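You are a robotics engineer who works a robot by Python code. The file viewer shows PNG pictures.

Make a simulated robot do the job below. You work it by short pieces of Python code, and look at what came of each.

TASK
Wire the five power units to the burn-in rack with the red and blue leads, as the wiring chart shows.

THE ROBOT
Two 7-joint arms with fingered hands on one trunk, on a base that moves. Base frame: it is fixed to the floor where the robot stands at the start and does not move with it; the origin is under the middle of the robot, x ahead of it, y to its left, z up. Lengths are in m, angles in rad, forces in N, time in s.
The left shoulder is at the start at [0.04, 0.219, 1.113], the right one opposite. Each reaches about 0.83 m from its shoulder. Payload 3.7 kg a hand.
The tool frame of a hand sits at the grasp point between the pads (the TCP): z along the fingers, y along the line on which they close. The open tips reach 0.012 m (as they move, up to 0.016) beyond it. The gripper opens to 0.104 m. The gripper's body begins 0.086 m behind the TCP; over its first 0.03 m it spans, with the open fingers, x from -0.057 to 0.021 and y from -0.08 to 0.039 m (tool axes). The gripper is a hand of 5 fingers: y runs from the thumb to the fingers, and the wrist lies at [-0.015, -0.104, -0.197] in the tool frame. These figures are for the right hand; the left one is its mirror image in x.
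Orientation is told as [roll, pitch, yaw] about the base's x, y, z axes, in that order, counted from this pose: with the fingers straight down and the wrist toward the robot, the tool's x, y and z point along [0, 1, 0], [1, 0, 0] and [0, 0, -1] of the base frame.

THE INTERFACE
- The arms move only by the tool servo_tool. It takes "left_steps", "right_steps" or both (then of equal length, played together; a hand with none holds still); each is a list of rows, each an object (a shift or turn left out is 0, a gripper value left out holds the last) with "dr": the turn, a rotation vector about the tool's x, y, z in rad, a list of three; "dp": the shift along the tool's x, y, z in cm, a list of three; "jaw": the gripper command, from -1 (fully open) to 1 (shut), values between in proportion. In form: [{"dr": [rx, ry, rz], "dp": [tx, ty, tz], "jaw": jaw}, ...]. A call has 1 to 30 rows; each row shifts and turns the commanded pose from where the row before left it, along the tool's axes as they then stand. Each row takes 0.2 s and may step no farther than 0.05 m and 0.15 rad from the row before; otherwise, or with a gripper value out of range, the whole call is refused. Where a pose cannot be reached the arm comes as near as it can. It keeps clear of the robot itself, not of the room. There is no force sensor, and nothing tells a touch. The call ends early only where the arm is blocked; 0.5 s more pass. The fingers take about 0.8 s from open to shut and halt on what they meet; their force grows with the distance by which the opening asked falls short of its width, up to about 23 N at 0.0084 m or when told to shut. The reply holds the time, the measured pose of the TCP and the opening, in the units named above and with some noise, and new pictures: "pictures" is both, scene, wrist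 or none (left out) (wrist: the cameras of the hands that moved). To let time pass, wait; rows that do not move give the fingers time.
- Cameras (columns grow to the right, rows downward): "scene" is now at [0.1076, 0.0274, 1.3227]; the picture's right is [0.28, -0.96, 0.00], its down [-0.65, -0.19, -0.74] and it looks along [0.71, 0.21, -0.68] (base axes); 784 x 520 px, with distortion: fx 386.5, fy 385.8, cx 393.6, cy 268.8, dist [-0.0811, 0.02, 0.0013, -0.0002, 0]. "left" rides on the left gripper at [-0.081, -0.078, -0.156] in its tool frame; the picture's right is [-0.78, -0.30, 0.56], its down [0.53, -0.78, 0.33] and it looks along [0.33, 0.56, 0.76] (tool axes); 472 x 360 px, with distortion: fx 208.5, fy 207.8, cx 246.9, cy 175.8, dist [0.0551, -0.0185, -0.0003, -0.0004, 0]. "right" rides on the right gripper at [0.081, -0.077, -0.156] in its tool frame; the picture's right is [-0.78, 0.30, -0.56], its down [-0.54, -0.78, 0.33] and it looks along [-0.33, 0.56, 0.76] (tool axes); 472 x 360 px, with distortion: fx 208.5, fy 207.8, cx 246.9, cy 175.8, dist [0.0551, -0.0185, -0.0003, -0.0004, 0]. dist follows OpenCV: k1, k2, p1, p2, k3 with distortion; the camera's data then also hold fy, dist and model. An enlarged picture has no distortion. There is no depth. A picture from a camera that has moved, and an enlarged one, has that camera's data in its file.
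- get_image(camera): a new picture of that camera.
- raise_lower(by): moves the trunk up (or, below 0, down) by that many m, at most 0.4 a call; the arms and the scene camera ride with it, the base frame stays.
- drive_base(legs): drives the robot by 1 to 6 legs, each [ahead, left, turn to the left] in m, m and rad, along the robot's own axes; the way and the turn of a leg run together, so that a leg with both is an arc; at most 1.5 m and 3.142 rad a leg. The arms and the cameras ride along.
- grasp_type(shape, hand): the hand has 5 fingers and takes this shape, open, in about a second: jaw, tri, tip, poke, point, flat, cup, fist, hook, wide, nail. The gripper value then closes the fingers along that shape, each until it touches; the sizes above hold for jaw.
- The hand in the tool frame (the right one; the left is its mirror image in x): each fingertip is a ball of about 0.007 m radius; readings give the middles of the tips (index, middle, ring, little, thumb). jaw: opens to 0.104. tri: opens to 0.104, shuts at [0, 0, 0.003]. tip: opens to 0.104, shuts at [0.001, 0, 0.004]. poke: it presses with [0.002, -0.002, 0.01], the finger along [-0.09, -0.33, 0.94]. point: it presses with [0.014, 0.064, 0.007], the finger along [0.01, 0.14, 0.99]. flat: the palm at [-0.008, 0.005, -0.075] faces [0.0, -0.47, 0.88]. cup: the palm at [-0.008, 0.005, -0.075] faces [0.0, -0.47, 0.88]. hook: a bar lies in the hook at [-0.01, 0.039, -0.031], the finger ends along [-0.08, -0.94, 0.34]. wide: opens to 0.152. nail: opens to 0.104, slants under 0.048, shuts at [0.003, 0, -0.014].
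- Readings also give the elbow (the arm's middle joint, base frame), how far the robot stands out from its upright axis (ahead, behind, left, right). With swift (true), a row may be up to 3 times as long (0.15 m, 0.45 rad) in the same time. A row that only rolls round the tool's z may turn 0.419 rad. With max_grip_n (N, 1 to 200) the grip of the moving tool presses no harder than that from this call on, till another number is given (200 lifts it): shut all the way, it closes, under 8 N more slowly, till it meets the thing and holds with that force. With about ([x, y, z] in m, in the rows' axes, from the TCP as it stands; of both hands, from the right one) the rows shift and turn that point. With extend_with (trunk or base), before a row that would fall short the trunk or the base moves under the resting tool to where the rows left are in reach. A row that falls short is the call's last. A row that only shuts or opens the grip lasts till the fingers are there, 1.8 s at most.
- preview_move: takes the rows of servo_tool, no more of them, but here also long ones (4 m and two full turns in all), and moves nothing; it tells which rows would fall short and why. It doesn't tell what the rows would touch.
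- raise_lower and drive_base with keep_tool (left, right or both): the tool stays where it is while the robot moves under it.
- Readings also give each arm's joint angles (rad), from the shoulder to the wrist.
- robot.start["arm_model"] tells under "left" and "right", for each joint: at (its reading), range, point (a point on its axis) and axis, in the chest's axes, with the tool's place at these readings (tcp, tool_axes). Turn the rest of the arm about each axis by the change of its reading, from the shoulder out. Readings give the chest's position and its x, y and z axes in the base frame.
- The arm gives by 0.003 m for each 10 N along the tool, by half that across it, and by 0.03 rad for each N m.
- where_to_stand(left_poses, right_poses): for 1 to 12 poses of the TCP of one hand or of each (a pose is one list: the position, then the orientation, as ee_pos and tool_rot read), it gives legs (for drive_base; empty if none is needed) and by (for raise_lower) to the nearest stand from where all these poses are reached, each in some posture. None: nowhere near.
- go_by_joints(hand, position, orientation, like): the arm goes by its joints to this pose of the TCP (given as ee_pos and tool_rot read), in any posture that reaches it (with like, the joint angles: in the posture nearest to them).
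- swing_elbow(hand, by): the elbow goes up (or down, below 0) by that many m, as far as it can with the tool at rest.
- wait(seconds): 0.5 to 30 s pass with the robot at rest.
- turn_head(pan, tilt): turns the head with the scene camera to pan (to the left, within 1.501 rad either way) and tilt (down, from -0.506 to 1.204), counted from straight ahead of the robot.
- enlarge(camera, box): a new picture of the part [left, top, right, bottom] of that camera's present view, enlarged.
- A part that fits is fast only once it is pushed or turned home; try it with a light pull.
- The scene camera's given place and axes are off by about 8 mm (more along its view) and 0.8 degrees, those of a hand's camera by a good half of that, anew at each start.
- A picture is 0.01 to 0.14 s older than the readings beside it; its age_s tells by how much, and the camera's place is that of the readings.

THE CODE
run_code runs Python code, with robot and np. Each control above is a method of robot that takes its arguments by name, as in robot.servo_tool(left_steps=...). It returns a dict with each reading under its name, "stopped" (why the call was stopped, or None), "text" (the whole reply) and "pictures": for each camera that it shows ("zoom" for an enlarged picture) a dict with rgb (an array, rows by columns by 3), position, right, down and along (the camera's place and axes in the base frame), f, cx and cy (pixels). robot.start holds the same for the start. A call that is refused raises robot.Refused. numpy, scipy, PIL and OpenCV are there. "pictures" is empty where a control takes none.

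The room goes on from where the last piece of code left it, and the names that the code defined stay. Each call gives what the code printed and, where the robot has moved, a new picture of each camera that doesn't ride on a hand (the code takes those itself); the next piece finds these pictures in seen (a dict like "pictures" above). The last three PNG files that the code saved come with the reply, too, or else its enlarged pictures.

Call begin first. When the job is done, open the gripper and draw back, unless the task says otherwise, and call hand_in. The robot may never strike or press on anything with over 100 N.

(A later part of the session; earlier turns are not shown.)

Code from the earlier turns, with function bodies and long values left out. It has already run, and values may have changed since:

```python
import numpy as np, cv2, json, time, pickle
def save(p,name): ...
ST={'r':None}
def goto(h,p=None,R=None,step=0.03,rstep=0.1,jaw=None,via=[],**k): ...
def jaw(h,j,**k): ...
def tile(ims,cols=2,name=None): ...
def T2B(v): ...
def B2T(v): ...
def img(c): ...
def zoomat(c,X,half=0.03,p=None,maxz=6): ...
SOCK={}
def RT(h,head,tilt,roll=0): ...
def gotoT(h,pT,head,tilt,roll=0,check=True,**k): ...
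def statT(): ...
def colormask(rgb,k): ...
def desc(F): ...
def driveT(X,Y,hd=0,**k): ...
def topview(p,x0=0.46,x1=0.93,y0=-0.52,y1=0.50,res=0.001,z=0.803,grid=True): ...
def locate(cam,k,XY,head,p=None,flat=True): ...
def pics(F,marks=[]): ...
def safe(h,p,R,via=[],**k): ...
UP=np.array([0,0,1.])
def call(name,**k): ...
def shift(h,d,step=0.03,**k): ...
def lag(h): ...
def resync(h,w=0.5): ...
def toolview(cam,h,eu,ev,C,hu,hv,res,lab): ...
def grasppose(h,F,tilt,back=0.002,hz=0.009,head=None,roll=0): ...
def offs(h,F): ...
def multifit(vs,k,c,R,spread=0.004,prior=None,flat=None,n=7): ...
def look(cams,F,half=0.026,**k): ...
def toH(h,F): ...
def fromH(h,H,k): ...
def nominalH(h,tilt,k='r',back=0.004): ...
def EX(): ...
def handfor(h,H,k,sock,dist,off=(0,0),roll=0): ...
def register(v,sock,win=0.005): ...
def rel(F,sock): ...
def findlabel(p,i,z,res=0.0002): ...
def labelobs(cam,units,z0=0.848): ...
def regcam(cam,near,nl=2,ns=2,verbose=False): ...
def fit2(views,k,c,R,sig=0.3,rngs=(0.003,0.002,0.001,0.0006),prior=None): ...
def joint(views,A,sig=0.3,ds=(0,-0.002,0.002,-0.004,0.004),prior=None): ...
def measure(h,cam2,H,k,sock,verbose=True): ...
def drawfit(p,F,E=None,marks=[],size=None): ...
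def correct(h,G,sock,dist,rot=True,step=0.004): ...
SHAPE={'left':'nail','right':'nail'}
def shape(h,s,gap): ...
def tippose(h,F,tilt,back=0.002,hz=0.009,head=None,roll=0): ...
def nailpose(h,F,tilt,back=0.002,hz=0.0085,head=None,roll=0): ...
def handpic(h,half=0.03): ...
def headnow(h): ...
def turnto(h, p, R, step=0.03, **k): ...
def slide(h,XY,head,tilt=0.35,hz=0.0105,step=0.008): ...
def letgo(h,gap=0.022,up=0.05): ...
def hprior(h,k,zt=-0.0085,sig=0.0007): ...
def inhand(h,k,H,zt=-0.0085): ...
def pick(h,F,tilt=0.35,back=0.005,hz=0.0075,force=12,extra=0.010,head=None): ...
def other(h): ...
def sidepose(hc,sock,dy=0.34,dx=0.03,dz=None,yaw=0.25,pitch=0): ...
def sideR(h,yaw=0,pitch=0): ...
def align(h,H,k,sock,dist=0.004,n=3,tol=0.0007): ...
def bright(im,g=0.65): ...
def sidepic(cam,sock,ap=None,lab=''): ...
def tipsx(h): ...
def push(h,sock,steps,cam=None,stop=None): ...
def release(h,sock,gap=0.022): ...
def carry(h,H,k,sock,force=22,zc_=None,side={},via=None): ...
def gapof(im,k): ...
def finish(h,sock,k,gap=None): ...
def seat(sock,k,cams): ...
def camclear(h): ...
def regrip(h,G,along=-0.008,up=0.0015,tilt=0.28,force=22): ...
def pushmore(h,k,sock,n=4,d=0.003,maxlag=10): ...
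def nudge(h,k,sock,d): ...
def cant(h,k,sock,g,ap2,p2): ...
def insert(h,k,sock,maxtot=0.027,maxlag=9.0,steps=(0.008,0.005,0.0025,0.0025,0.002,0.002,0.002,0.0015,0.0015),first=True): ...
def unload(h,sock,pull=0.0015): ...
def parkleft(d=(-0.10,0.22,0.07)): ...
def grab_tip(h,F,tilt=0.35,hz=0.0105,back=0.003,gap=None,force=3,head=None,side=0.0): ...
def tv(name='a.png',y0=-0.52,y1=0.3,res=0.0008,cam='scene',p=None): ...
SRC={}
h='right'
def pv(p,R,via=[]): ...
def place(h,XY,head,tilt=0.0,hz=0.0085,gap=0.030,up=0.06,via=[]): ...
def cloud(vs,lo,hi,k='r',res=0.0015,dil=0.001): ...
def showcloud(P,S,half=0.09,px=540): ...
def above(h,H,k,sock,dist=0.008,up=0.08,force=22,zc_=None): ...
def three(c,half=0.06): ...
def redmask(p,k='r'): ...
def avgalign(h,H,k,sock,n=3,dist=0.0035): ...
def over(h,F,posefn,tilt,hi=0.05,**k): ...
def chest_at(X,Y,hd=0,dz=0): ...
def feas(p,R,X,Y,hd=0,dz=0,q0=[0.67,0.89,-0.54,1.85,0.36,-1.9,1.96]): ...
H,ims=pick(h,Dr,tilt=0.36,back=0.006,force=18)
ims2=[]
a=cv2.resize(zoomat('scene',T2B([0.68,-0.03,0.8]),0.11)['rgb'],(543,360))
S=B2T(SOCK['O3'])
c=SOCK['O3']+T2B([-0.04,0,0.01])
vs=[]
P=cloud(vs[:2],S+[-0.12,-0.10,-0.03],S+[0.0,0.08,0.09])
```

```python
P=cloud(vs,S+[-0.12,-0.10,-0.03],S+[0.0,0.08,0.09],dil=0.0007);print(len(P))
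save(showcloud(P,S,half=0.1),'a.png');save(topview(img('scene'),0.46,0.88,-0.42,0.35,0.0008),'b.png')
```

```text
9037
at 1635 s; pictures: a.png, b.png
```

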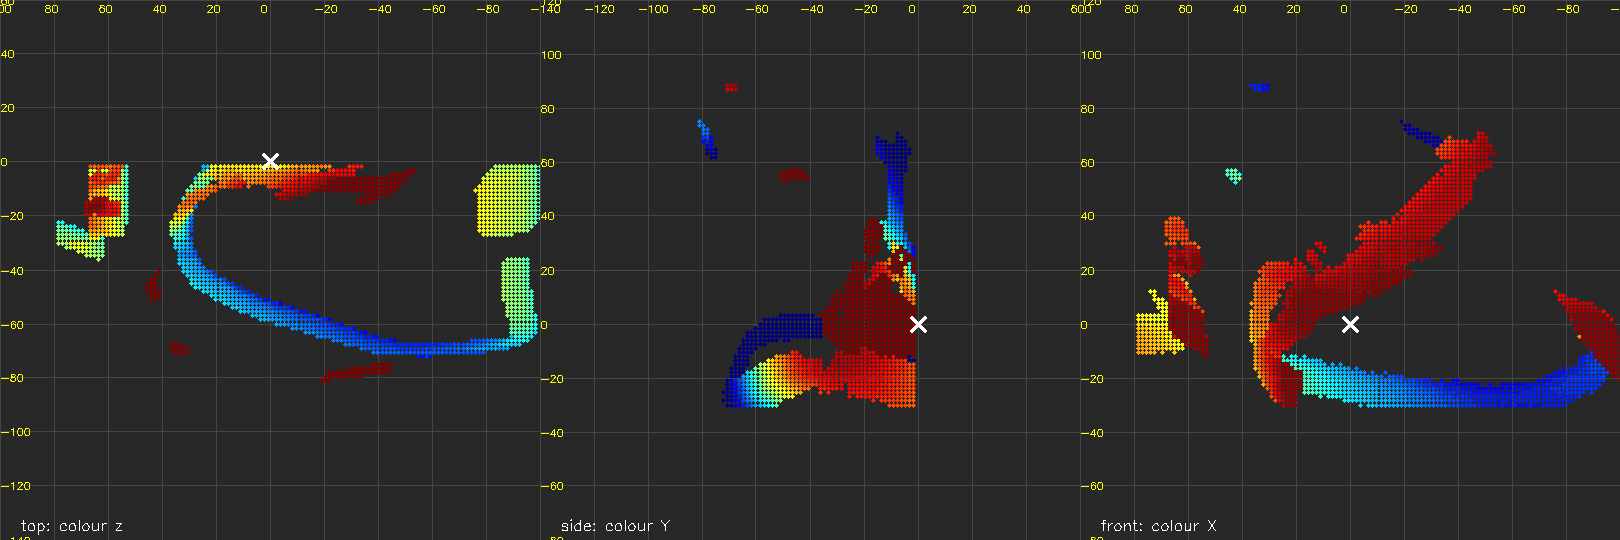

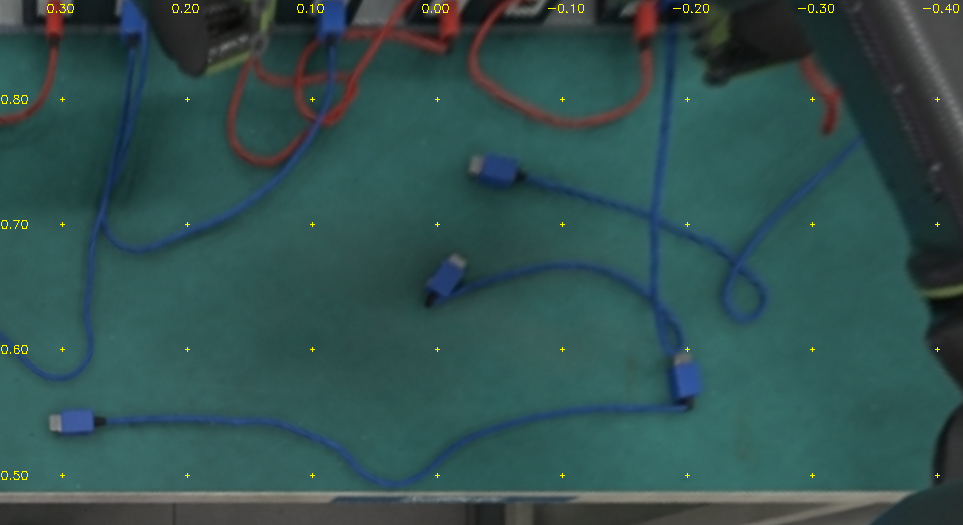

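```python
jaw(h,1,max_grip_n=22);call('wait',seconds=0.5)
A,H=inhand(h,'b',H,None);print(rel(A,'O3'),offs(h,A))
p,R=handfor(h,H,'b','O3',0.04);safe(h,p,R,step=0.015);call('wait',seconds=0.5);resync(h,0.5)
A,H=inhand(h,'b',H,None);print(rel(A,'O3'),offs(h,A))
p,R=handfor(h,H,'b','O3',0.012);safe(h,p,R,step=0.008);call('wait',seconds=0.5)
G,H=align(h,H,'b','O3')
tile(pics(G,[SOCK['O3']]),2,'a.png')
```

```text
tip-sock [-94.2   2.9 132.7] yaw -0.051 pitch 0.124 roll 0.067 inl [82] plug in tool [ 6.7  0.4 -5.7] axis [0.971 0.053 0.233]; tips along/side/up [[-4.4, 12.4, 5.9], [-4.3, -16.9, 7.7]] gap 0.0108
tip-sock [-41.3   3.9   0.6] yaw 0.065 pitch 0.004 roll 0.001 inl [83] plug in tool [ 5.8 -0.9 -6.9] axis [ 0.973 -0.011  0.232]; tips along/side/up [[-4.2, 14.1, 5.1], [-4.3, -13.5, 6.6]] gap 0.0106
right ['lab3:3', 'lab4:4'] shift [-0.1  0.9 -1. ] res 0.11 | left ['lab3:4', 'lab4:4', 'L3'] shift [ 0.2 -0.6  1.1] res 0.22
   tip-sock [-11.7   2.8  -0.4] yaw 0.093 pitch -0.011 roll -0.002 inl [80, 73] off [ 0.01 -0.07] H [ 6.7 -0.7 -7.5] [ 0.965 -0.103  0.241]
right ['lab3:3', 'lab4:4', 'L3'] shift [1.7 0.3 0.3] res 0.11 | left ['lab3:4', 'lab4:4', 'L3'] shift [ 0.3 -0.6  1.1] res 0.22
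   tip-sock [-2.7  0.1  0.3] yaw -0.001 pitch -0.007 roll -0.005 inl [82, 39] off [0.02 0.06] H [ 3.9 -1.8 -6.1] [ 0.964 -0.105  0.243]
at 1643 s; pictures: scene, a.png
```

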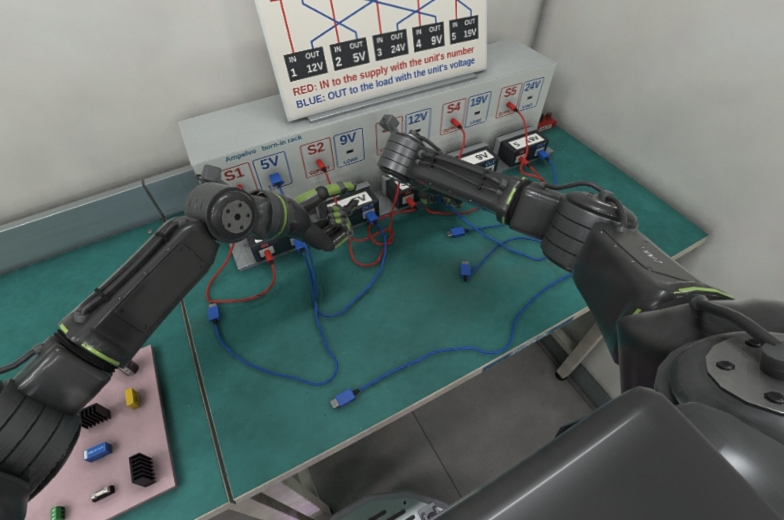

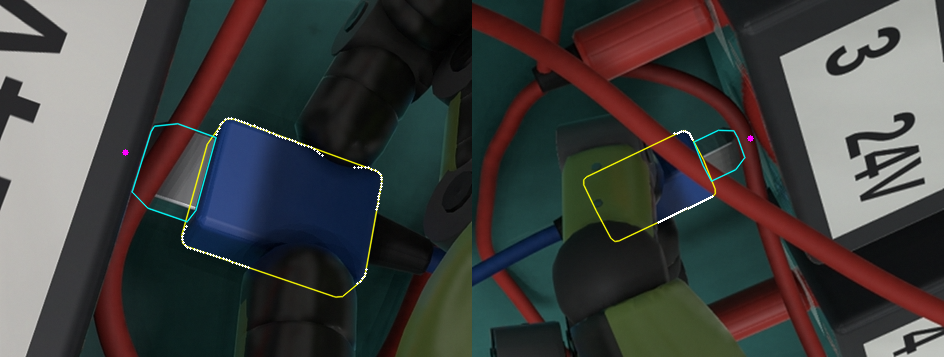

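```python
safe('left',*sidepose('left','O3',dz=0.175,dy=0.40,dx=0.045));call('wait',seconds=0.5)
G,H=align(h,H,'b','O3',n=2)
ap,sh,p,i=regcam('left',SOCK['O3'],nl=1,ns=0);im=sidepic('left','O3',ap);print(gapof(im,'b'))
tile(pics(G,[SOCK['O3']])+[im],3,'a.png')
```

```text
right ['lab3:3', 'lab4:4', 'L3'] shift [-0.1  1.3  1.2] res 0.15 | left ['lab3:4', 'lab4:2', 'L3'] shift [-0.7 -0.7  0.6] res 0.12
   tip-sock [-2.5  0.6  0.8] yaw -0.008 pitch 0.004 roll -0.012 inl [82, 29] off [ 0.   -0.12] H [ 7.2 -1.1 -5.2] [ 0.968 -0.097  0.231]
right ['lab3:3', 'lab4:4', 'L3'] shift [-0.4 -0.5  1.4] res 0.12 | left ['lab3:4', 'lab4:2', 'L3'] shift [-0.7 -0.6  0.6] res 0.11
   tip-sock [-4.4 -0.3 -0.3] yaw -0.002 pitch 0.002 roll 0.002 inl [83, 29] off [ 0.02 -0.15] H [ 7.  -2.5 -4.8] [ 0.968 -0.096  0.231]
15.25
at 1646 s; pictures: scene, a.png
```

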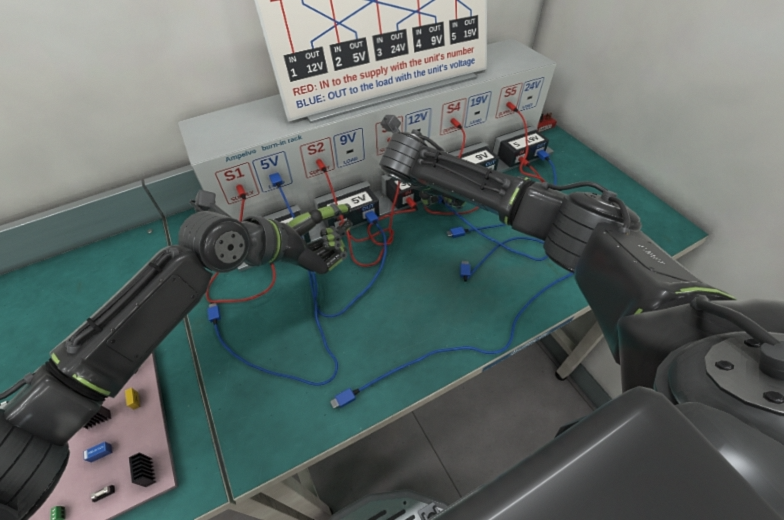

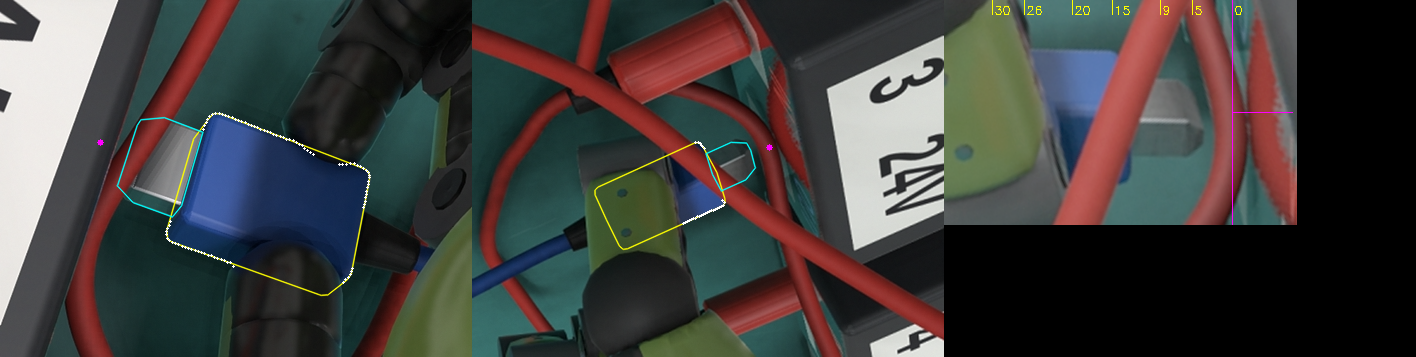

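```python
gapof_old=gapof
def gapof(im,k):
    f=(255*(im/255.)**(1/0.65)).astype(np.uint8);m=colormask(f,k)[45:185];u0=288
    col=m.sum(0)>(25 if k=='r' else 14)
    j=np.where(col[100:u0+4])[0]
    return None if len(j)==0 else (u0-(j[-1]+101))/8
print(gapof(im,'b'))
ok,ims2=insert(h,'b','O3');print(ok);tile(ims2+[handpic(h)],2,'a.png');print(tipsx(h))
```

```text
12.625
tot 8.0 lag [2.  1.2 1. ] gap 6.75 f 0.0106 
tot 13.0 lag [3.1 0.4 1.3] gap 4.25 f 0.0108 yaw 0.027 pitch 0.060 inl [33, 66]
tot 15.5 lag [2.4 0.1 1.6] gap 2.25 f 0.0116 yaw -0.018 pitch -0.048 inl [19, 44]
tot 18.0 lag [3.1 1.  1.6] gap 2.125 f 0.012 yaw -0.034 pitch -0.051 inl [17, 38]
tot 20.0 lag [ 3.9 -0.8  1.6] gap 2.125 f 0.012 yaw -0.029 pitch -0.027 inl [17, 29]
tot 22.0 lag [6.7 0.7 2.4] gap 2.25 f 0.0118 yaw 0.227 pitch 0.280 inl [8, 32]
tot 24.0 lag [6.  0.7 1.6] gap 2.125 f 0.0107 yaw 0.297 pitch 0.275 inl [11, 34]
tot 25.5 lag [7.  0.7 1.6] gap 2.125 f 0.0106 yaw 0.197 pitch 0.273 inl [9, 36]
tot 27.0 lag [7.6 0.3 2.2] gap 2.125 f 0.0106 yaw 0.187 pitch 0.282 inl [9, 36]
False
[[5.1, 12.6, -13.3], [-1.9, -13.9, -15.7]]
at 1657 s; pictures: scene, a.png
```

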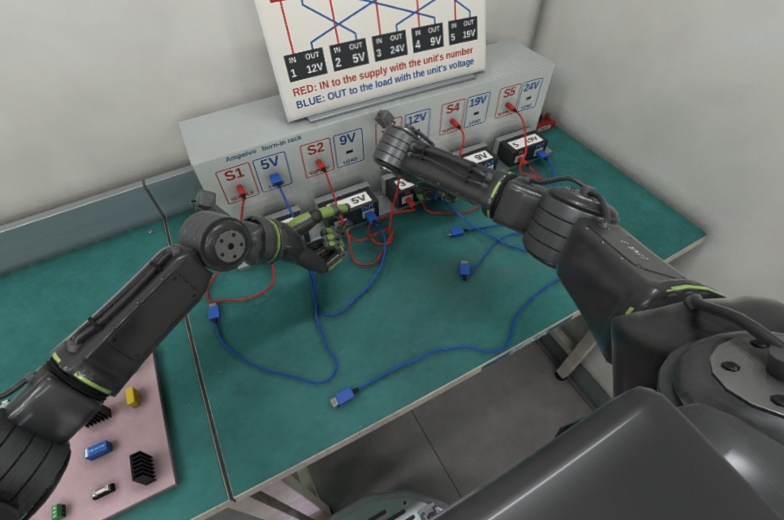

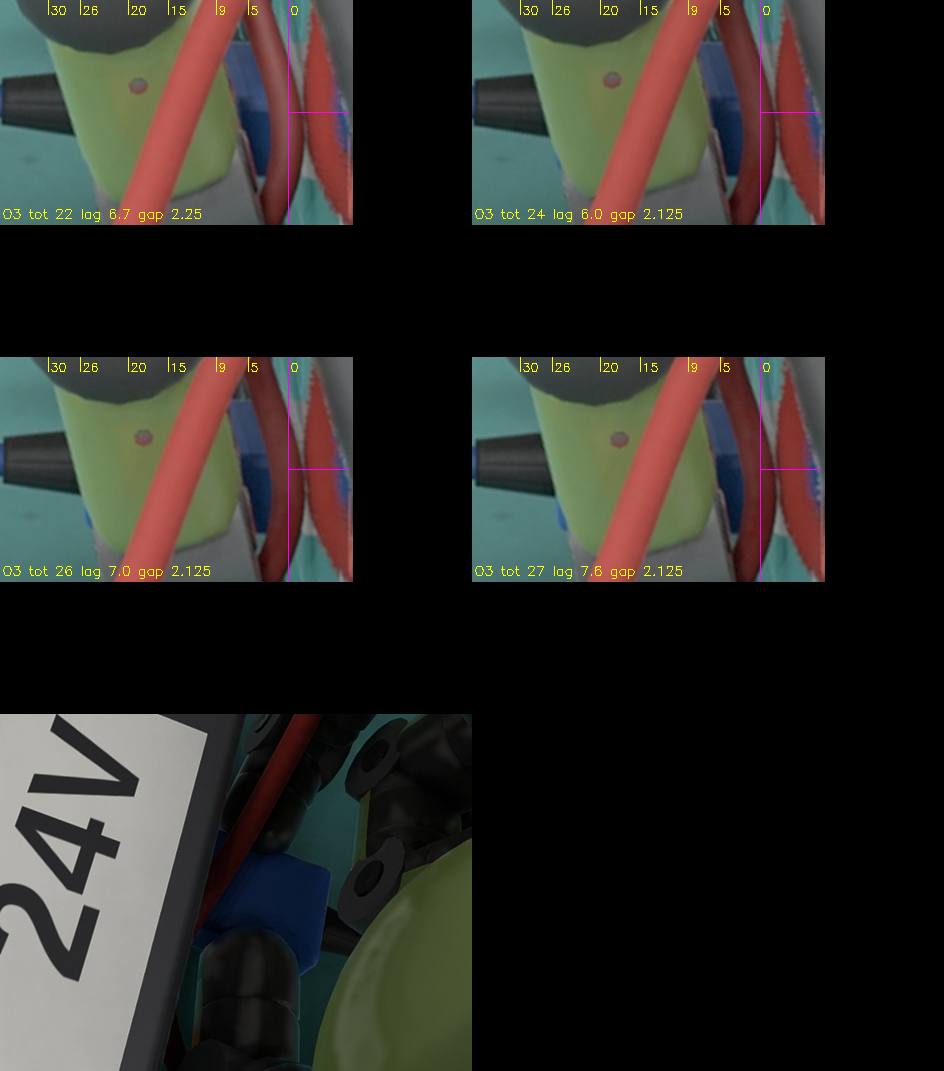

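```python
shift(h,T2B([-0.003,0,-0.001]));ims=finish(h,'O3','b',gap=0.024)
c=SOCK['O3']+T2B([-0.015,0,0])
tile(ims+[zoomat('left',c,0.03,maxz=10),zoomat('right',c,0.03,maxz=10)],2,'a.png')
```

```text
pull [-3.  -1.8  0.5]
open 0.0241
O3 front gap mm 0.03 tip-sock [9.  0.5 0.3] yaw -0.005 pitch 0.003 roll 0.021 inl [75, 111]
at 1665 s; pictures: scene, a.png
```

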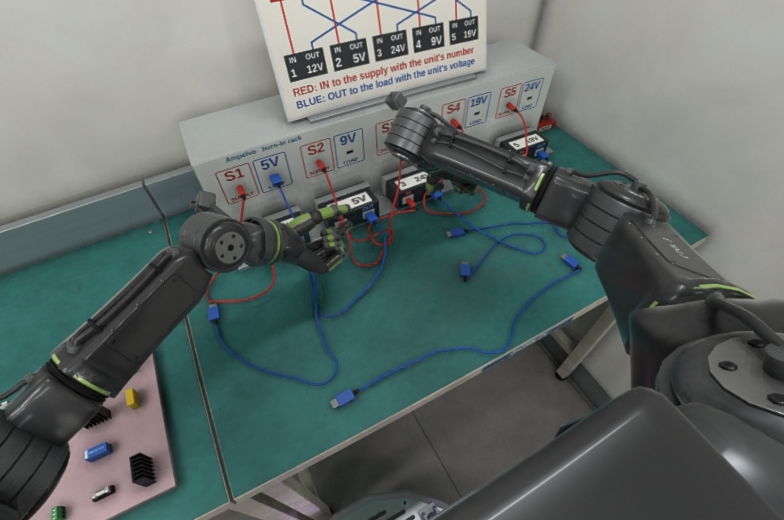

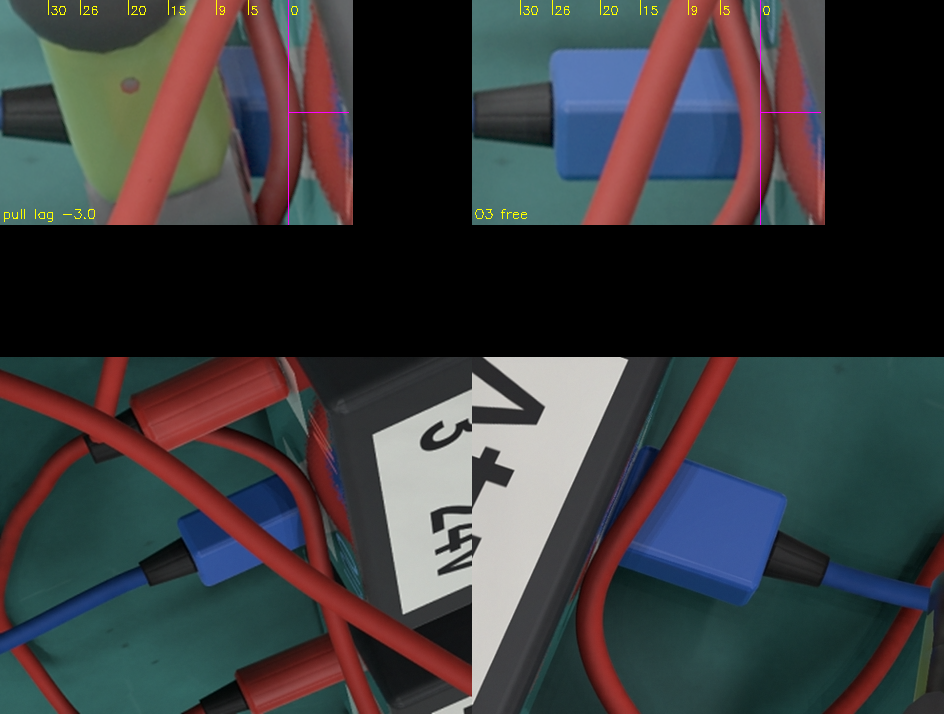

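```python
parkleft((-0.1,0.2,0.12))
shift(h,T2B([-0.04,0,0.06]));gotoT(h,[0.74,-0.14,1.02],0.4,0.3)
driveT(0.24,0.22);call('wait',seconds=0.5)
tv('a.png',-0.48,0.35,0.0007);statT()
```

```text
left [0.6688 0.2365 1.0433] head -0.106 tilt 1.566 roll -1.569 gap 0.0199 q [ 0.99  0.86 -0.97  2.14  1.51 -0.97  2.92] elb [0.47 0.67 1.06]
right [ 0.7472 -0.2775  1.0193] head 0.404 tilt 0.300 roll 0.000 gap 0.0241 q [ 0.99  1.3  -0.78  1.77  0.82 -1.52  1.59] elb [ 0.37 -0.3   1.13]
base [0.2363 0.2237] 0.0 out [0.533, 0.335, 0.521, 0.591] chest z 1.1734 t 1672.5
at 1673 s; pictures: scene, a.png
```

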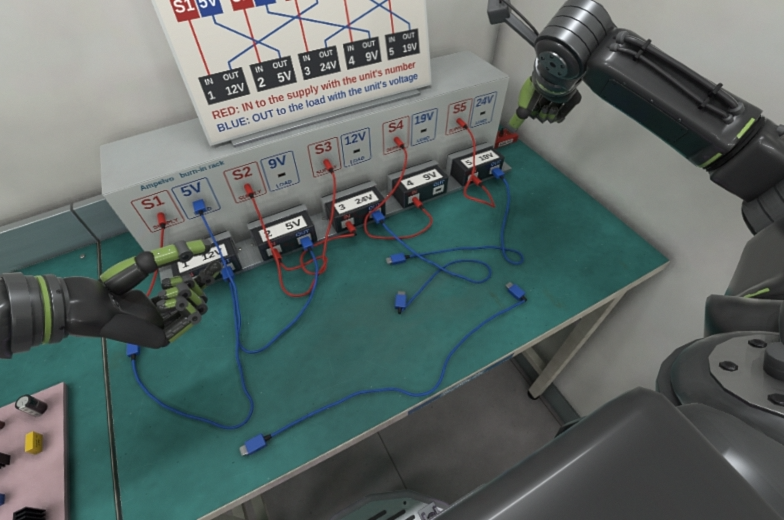

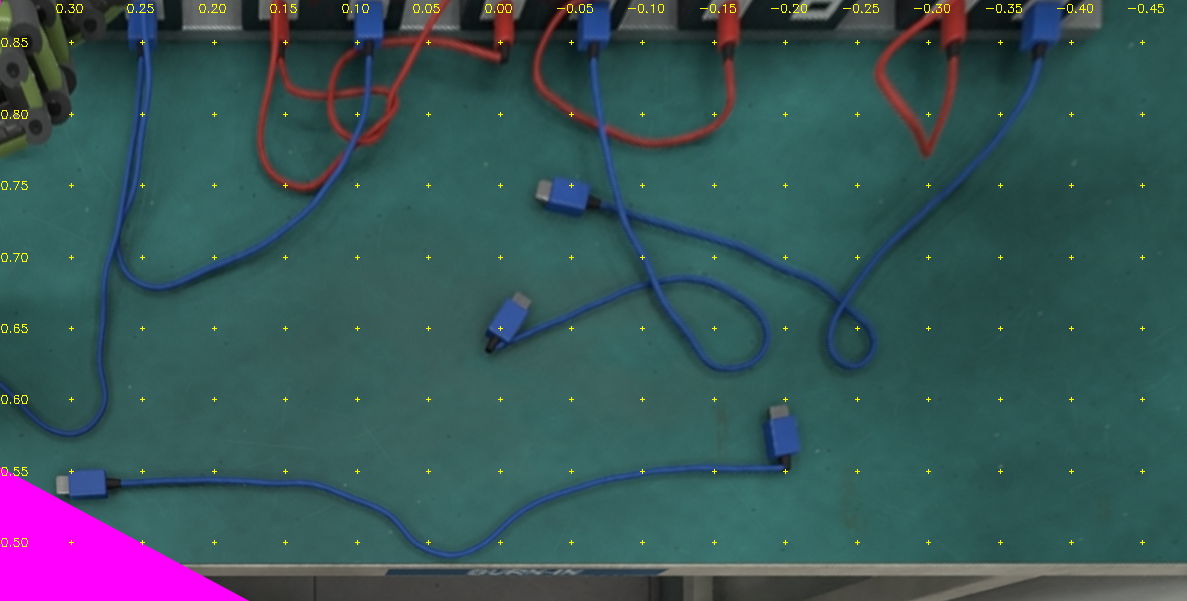

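```python
z=zoomat('scene',T2B([0.64,-0.245,0.8]),0.04);t=topview(z,0.59,0.70,-0.30,-0.19,0.00025)
r=call('grasp_type',shape='point',hand=h);SHAPE[h]='point';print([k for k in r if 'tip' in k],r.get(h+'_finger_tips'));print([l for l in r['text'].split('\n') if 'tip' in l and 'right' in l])
def pointpose(XY,z,hd=1.2,tilt=0.0):
    R=RT(h,hd,tilt);return T2B([XY[0],XY[1],z])-R@np.array([0.014,0.064,0.007]),R
p,R=pointpose((0.637,-0.247),0.85);safe(h,p,R,via=[(p+UP*0.1,R)]);resync(h,0.6)
p,R=pointpose((0.637,-0.247),0.815);goto(h,p,R,step=0.012);call('wait',seconds=0.5)
c=T2B([0.637,-0.247,0.805])
tile([t,zoomat(h,c,0.04),zoomat('left',c,0.04),cv2.resize(zoomat('scene',c,0.04)['rgb'],(543,360))],2,'a.png');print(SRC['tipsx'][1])
```

```text
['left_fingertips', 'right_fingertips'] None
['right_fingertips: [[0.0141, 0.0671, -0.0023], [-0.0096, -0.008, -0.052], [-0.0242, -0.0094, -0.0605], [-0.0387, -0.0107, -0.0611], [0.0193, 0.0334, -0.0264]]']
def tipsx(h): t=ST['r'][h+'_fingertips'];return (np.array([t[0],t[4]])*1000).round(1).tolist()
at 1679 s; pictures: scene, a.png
```

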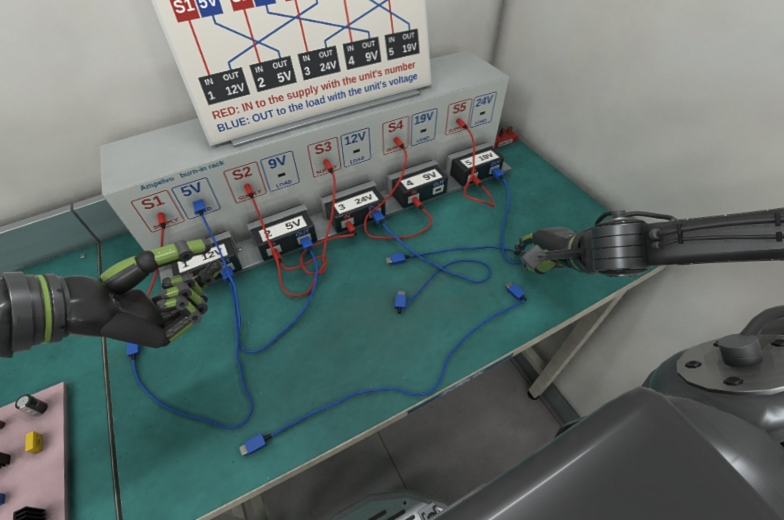

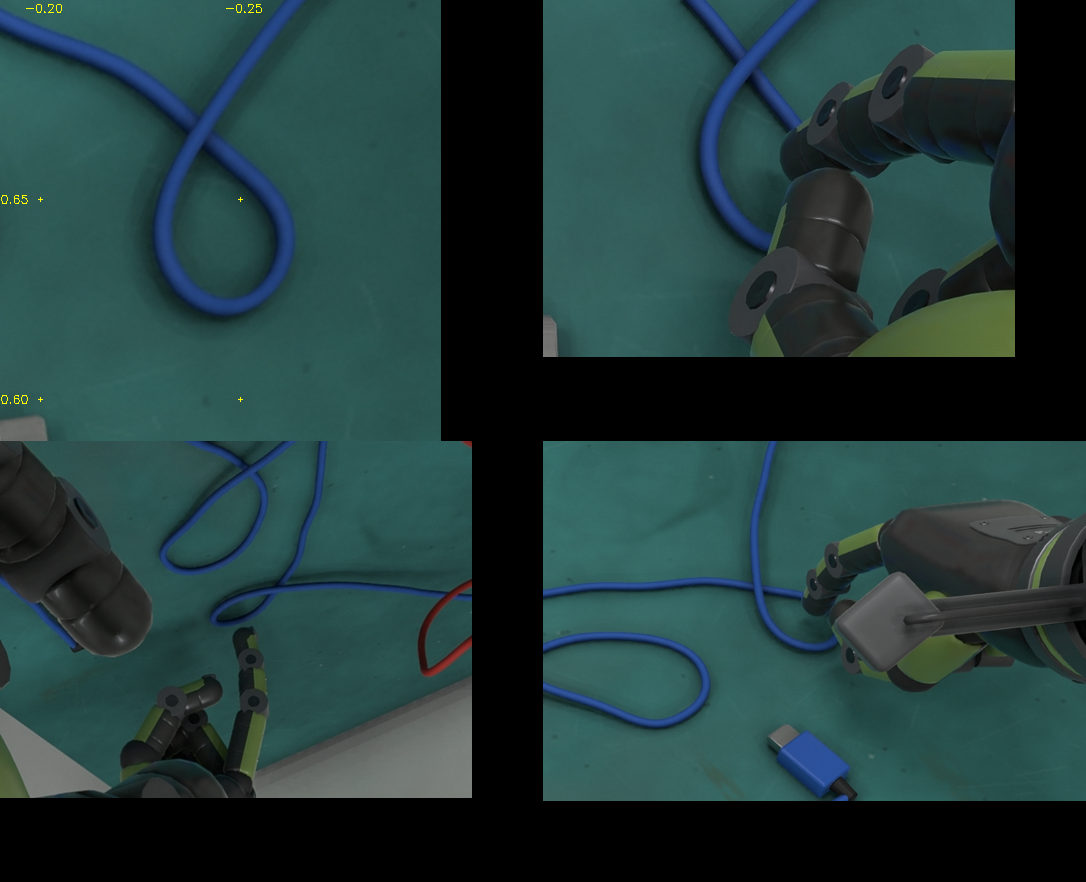

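```python
resync(h,0.6)
p,R=pointpose((0.635,-0.246),0.7998);goto(h,p,R,step=0.004);call('wait',seconds=0.5);print(lag(h))
ims=[zoomat(h,T2B([0.637,-0.247,0.805]),0.04)]
for XY in[(0.648,-0.33),(0.66,-0.425)]:
    p,R=pointpose(XY,0.7998);safe(h,p,R,step=0.006);call('wait',seconds=0.5);print(lag(h))
    ims.append(zoomat(h,T2B([XY[0],XY[1],0.805]),0.05));ims.append(cv2.resize(zoomat('scene',T2B([0.7,-0.22,0.8]),0.14)['rgb'],(543,360)))
    break
tile(ims,3,'a.png')
```

```text
[-0.1 -0.9 -2.   3.5  0.8 -4.9]
[-0.5  0.7 -1.9 -1.9  0.7  2.1]
at 1685 s; pictures: scene, a.png
```

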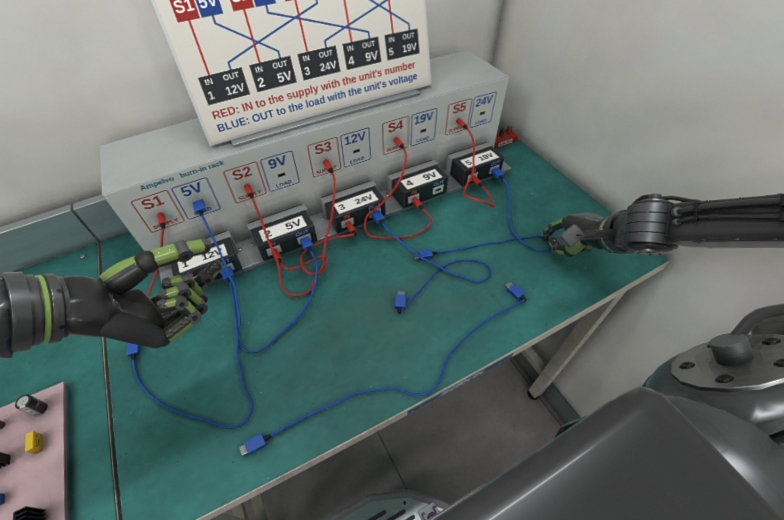

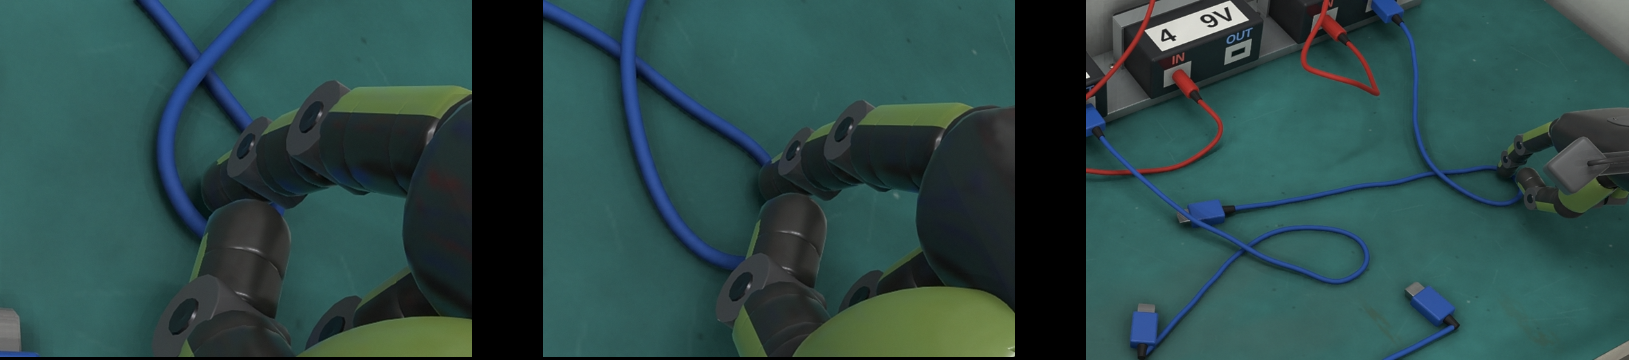

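```python
p,R=pointpose((0.66,-0.435),0.7998);safe(h,p,R,step=0.006);call('wait',seconds=0.5);print(lag(h));statT()
shift(h,T2B([0.003,0.008,0.004]),step=0.004);shift(h,UP*0.06,step=0.015);call('wait',seconds=0.5)
a=zoomat(h,T2B([0.66,-0.42,0.82]),0.07)
tile([tv(None,-0.52,0.1,0.0007),a],2,'a.png')
```

```text
[ 0.3 -0.6 -1.7 -2.6  4.2 -0.9]
left [0.6686 0.2365 1.0435] head -0.621 tilt 1.570 roll -1.570 gap 0.0199 q [ 0.99  0.86 -0.97  2.14  1.51 -0.97  2.92] elb [0.47 0.67 1.06]
right [ 0.595  -0.4242  0.8085] head 1.201 tilt 0.004 roll -0.003 gap 0.0001 q [ 0.39  1.68 -1.12  1.44  1.6  -0.22  0.26] elb [ 0.28 -0.32  1.2 ]
base [0.2363 0.2237] 0.0 out [0.443, 0.336, 0.521, 0.712] chest z 1.1749 t 1689.3
at 1692 s; pictures: scene, a.png
```

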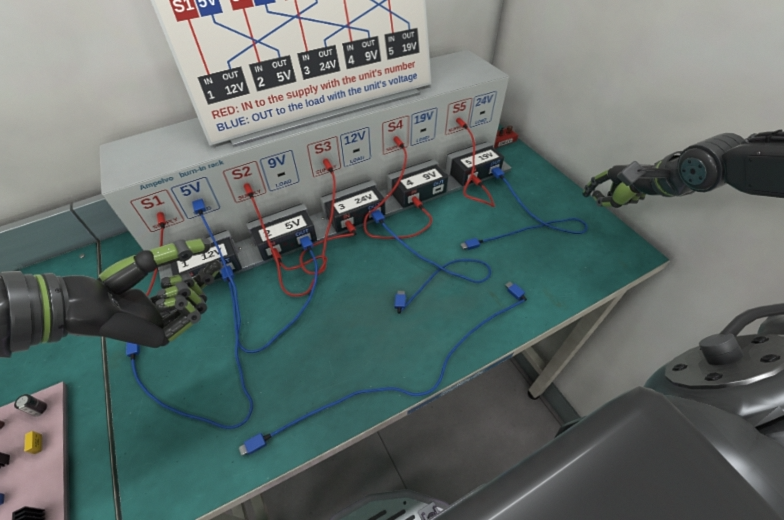

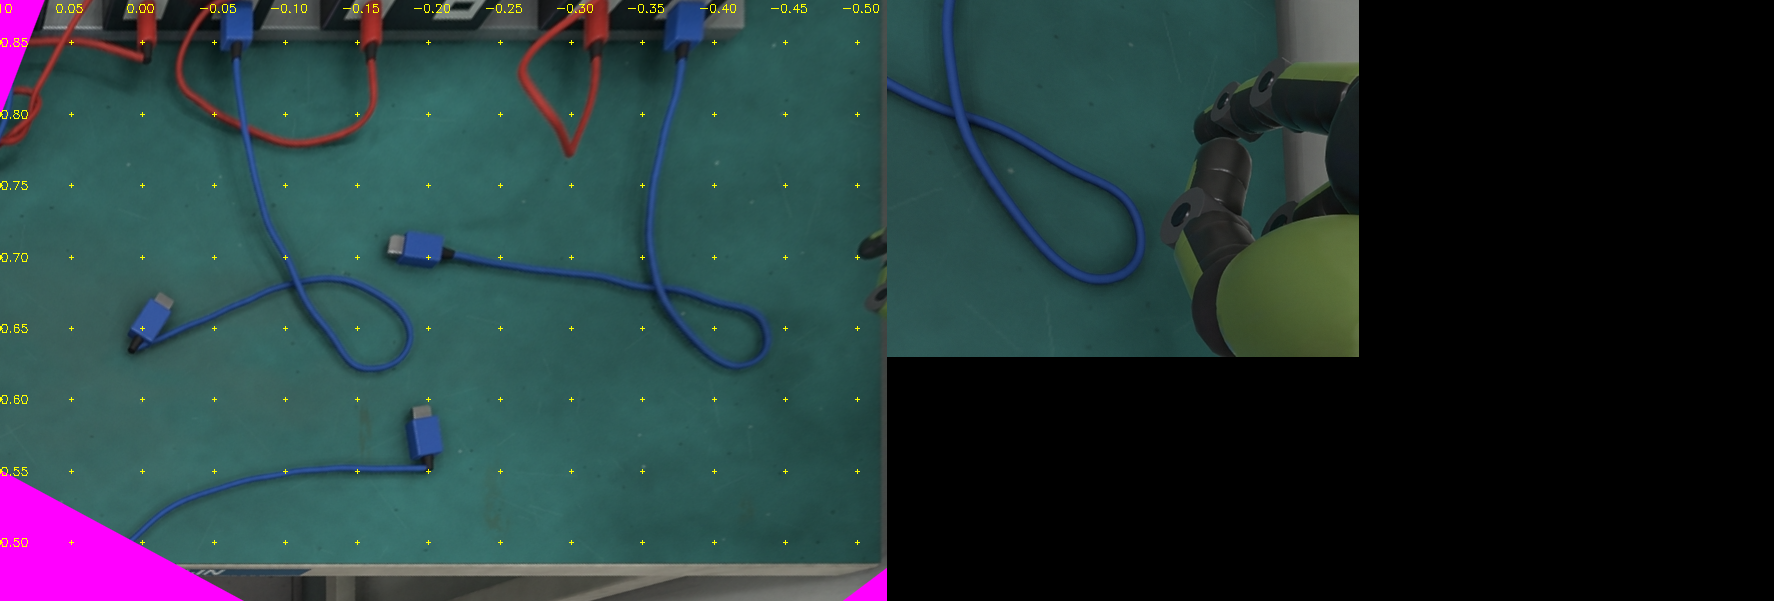

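```python
shift(h,T2B([0,0.06,0.05]))
Cl=locate('scene','b',(0.573,-0.197),0.1);print(desc(Cl))
H,ims=pick(h,Cl,tilt=0.3,back=0.0055)
tile(ims,2,'a.png');statT()
```

```text
c [ 0.5729 -0.1956  0.8044] head 0.158 pitch(up) 0.000 roll 0.012 inl [135] rms [0.06]
pick lag [ 0.1  1.3 -0.5] gap 0.0122 0.0121
c [ 0.573  -0.1953  0.8267] head 0.152 pitch(up) -0.024 roll 0.056 inl [90] rms [0.064] plug in tool [ 5.4 -1.9 -8. ] axis [0.946 0.006 0.323]; tips along/side/up [[-4.0, 14.4, 3.0], [-4.4, -13.6, 6.3]] gap 0.0118
left [0.6689 0.2365 1.0434] head -0.389 tilt 1.568 roll -1.569 gap 0.0199 q [ 1.    0.86 -0.97  2.14  1.51 -0.97  2.92] elb [0.47 0.67 1.07]
right [ 0.5706 -0.1977  0.8174] head 0.158 tilt 0.305 roll -0.001 gap 0.0118 q [ 0.63  1.44 -1.32  2.3   0.37 -1.51  2.63] elb [ 0.32 -0.31  1.13]
base [0.2363 0.2237] 0.0 out [0.444, 0.336, 0.521, 0.6] chest z 1.1731 t 1706.7
at 1707 s; pictures: scene, a.png
```

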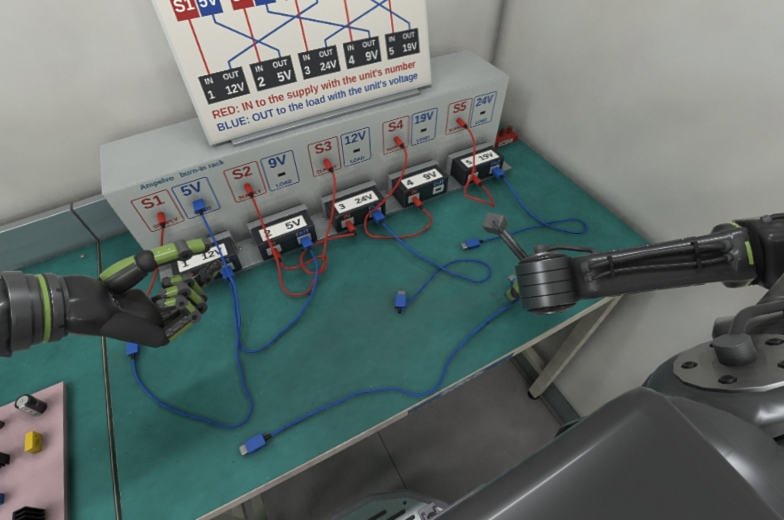

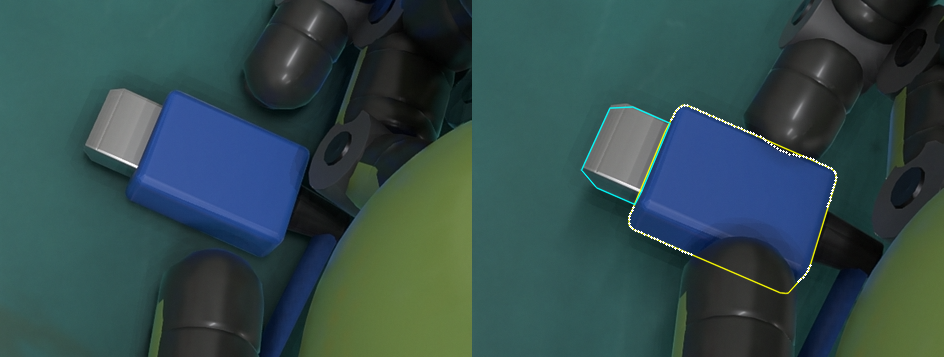

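```python
jaw(h,1,max_grip_n=22);shift(h,UP*0.06,step=0.015)
safe(h,T2B([0.68,-0.10,0.91]),RT(h,0.15,0.32),step=0.015)
safe(h,T2B([0.75,-0.115,0.89]),RT(h,0.05,0.32),step=0.015)
safe(h,T2B([0.75,-0.115,0.835]),RT(h,0.05,0.32),step=0.012)
call('wait',seconds=0.5);resync(h,0.5)
A,H=inhand(h,'b',H,None);print(rel(A,'O4'),offs(h,A))
p,R=handfor(h,H,'b','O4',0.065,off=(0,0.005));safe(h,p,R,step=0.01)
p,R=handfor(h,H,'b','O4',0.03);safe(h,p,R,step=0.01)
safe('left',*sidepose('left','O4',dz=0.20,dy=0.38));call('wait',seconds=0.5);resync(h,0.5)
A,H=inhand(h,'b',H,None);print(rel(A,'O4'),offs(h,A))
c=SOCK['O4']+T2B([-0.04,0,0.02]);tile(three(c,0.08),3,'a.png')
```

```text
tip-sock [-75.9  91.8  14.6] yaw 0.078 pitch -0.004 roll 0.061 inl [89] plug in tool [ 5.7 -0.9 -6.2] axis [ 0.949 -0.028  0.315]; tips along/side/up [[-5.3, 13.4, 4.7], [-5.5, -14.6, 7.4]] gap 0.0111
!! goto err right [ 0.0006  0.0011 -0.0029] [0.0015 0.0007 0.0069]
tip-sock [-29.8  -4.1   2.6] yaw -0.070 pitch 0.018 roll 0.002 inl [86] plug in tool [ 7.4  0.2 -7. ] axis [0.953 0.037 0.301]; tips along/side/up [[-5.7, 12.3, 3.5], [-7.5, -15.0, 6.8]] gap 0.011
at 1722 s; pictures: scene, a.png
```

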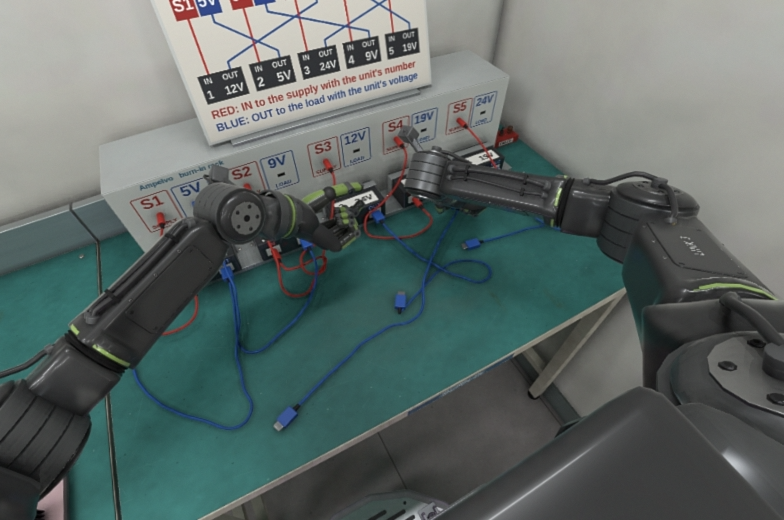

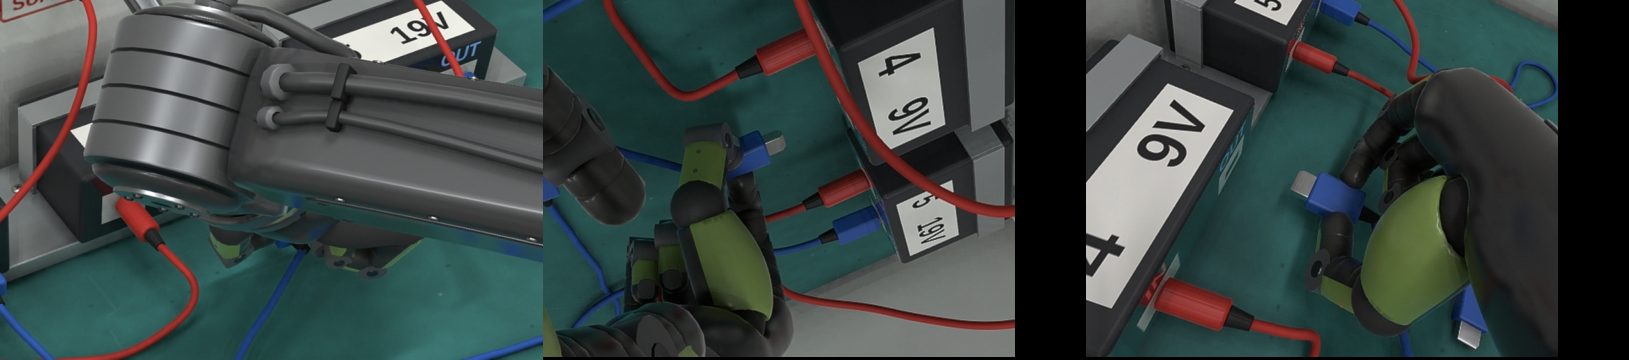

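```python
p,R=handfor(h,H,'b','O4',0.012);safe(h,p,R,step=0.008);call('wait',seconds=0.5)
G,H=align(h,H,'b','O4')
ap,sh,p,i=regcam('left',SOCK['O4'],nl=1,ns=0);im=sidepic('left','O4',ap);print(gapof(im,'b'),gapof_old(im,'b'))
tile(pics(G,[SOCK['O4']])+[im],3,'a.png')
```

```text
right ['lab4:3', 'lab5:4'] shift [ 0.  -0.   0.2] res 0.12 | left ['lab4:4', 'lab5:4', 'L4'] shift [ 0.2 -1.4  1.3] res 0.15
   tip-sock [-13.2   0.8  -0.1] yaw 0.000 pitch 0.002 roll -0.032 inl [86, 75] off [-0.03  0.08] H [ 7.1 -0.5 -5.9] [0.952 0.033 0.304]
right ['lab4:3', 'lab5:4', 'L4'] shift [ 1.6  1.3 -0.1] res 0.09 | left ['lab4:4', 'lab5:4', 'L4'] shift [ 0.2 -1.5  1.3] res 0.15
   tip-sock [-4.3 -1.   1. ] yaw -0.002 pitch -0.003 roll 0.003 inl [87, 72] off [-0.02 -0.04] H [ 5.   0.8 -8.7] [0.951 0.036 0.307]
right ['lab4:3', 'lab5:4', 'L4'] shift [ 0.7  0.4 -0.1] res 0.11 | left ['lab4:4', 'lab5:4', 'L4'] shift [ 0.2 -1.5  1.3] res 0.15
   tip-sock [-4.   1.2 -0.7] yaw -0.001 pitch -0.001 roll 0.000 inl [86, 68] off [-0.    0.06] H [ 5.2 -1.2 -6.8] [0.953 0.036 0.299]
right ['lab4:3', 'lab5:4', 'L4'] shift [-0.2  1.3 -0.5] res 0.09 | left ['lab4:4', 'lab5:4', 'L4'] shift [ 0.2 -1.4  1.3] res 0.15
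   tip-sock [-4.3 -0.4 -0.2] yaw -0.001 pitch -0.002 roll -0.000 inl [86, 70] off [-0.06 -0.03] H [ 7.1 -0.  -8.1] [0.953 0.036 0.3  ]
12.625 12.625
at 1727 s; pictures: scene, a.png
```

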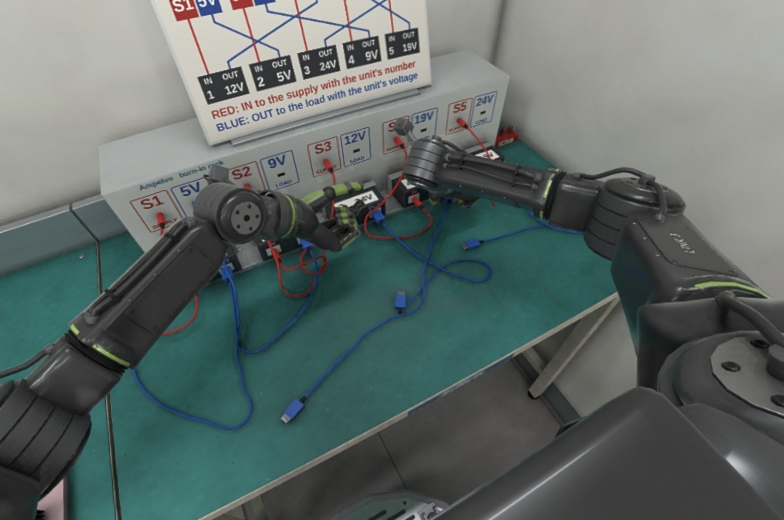

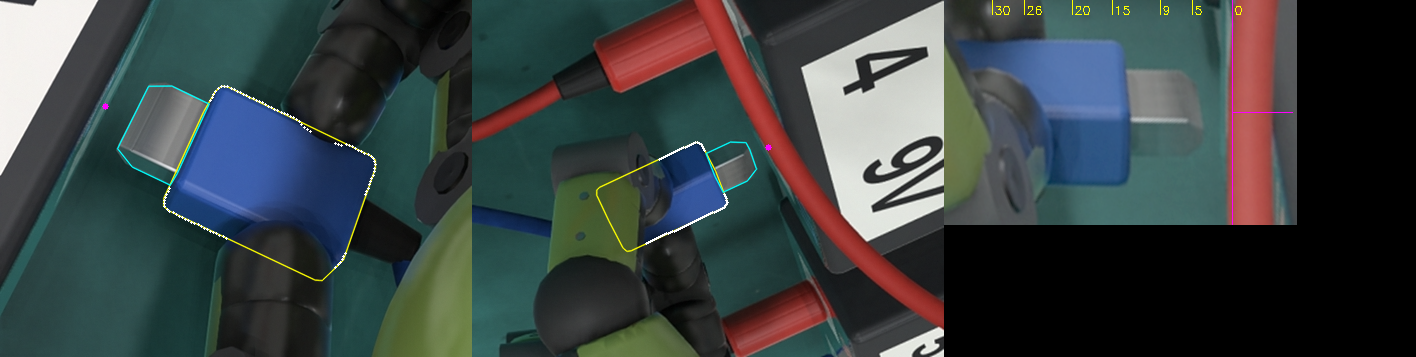

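```python
shift('left',T2B([-0.012,0,0]));call('wait',seconds=0.5)
shift(h,T2B([0,0.0003,0.0002]))
ok,ims2=insert(h,'b','O4');print(ok);tile(ims2+[handpic(h)],2,'a.png');print(tipsx(h))
```

```text
tot 8.0 lag [ 0.9 -1.   0.6] gap -0.25 f 0.011 
tot 13.0 lag [3.  1.2 0.4] gap -0.25 f 0.0109 
True
[[2.5, 12.5, -12.2], [0.7, -13.8, -16.1]]
at 1732 s; pictures: scene, a.png
```

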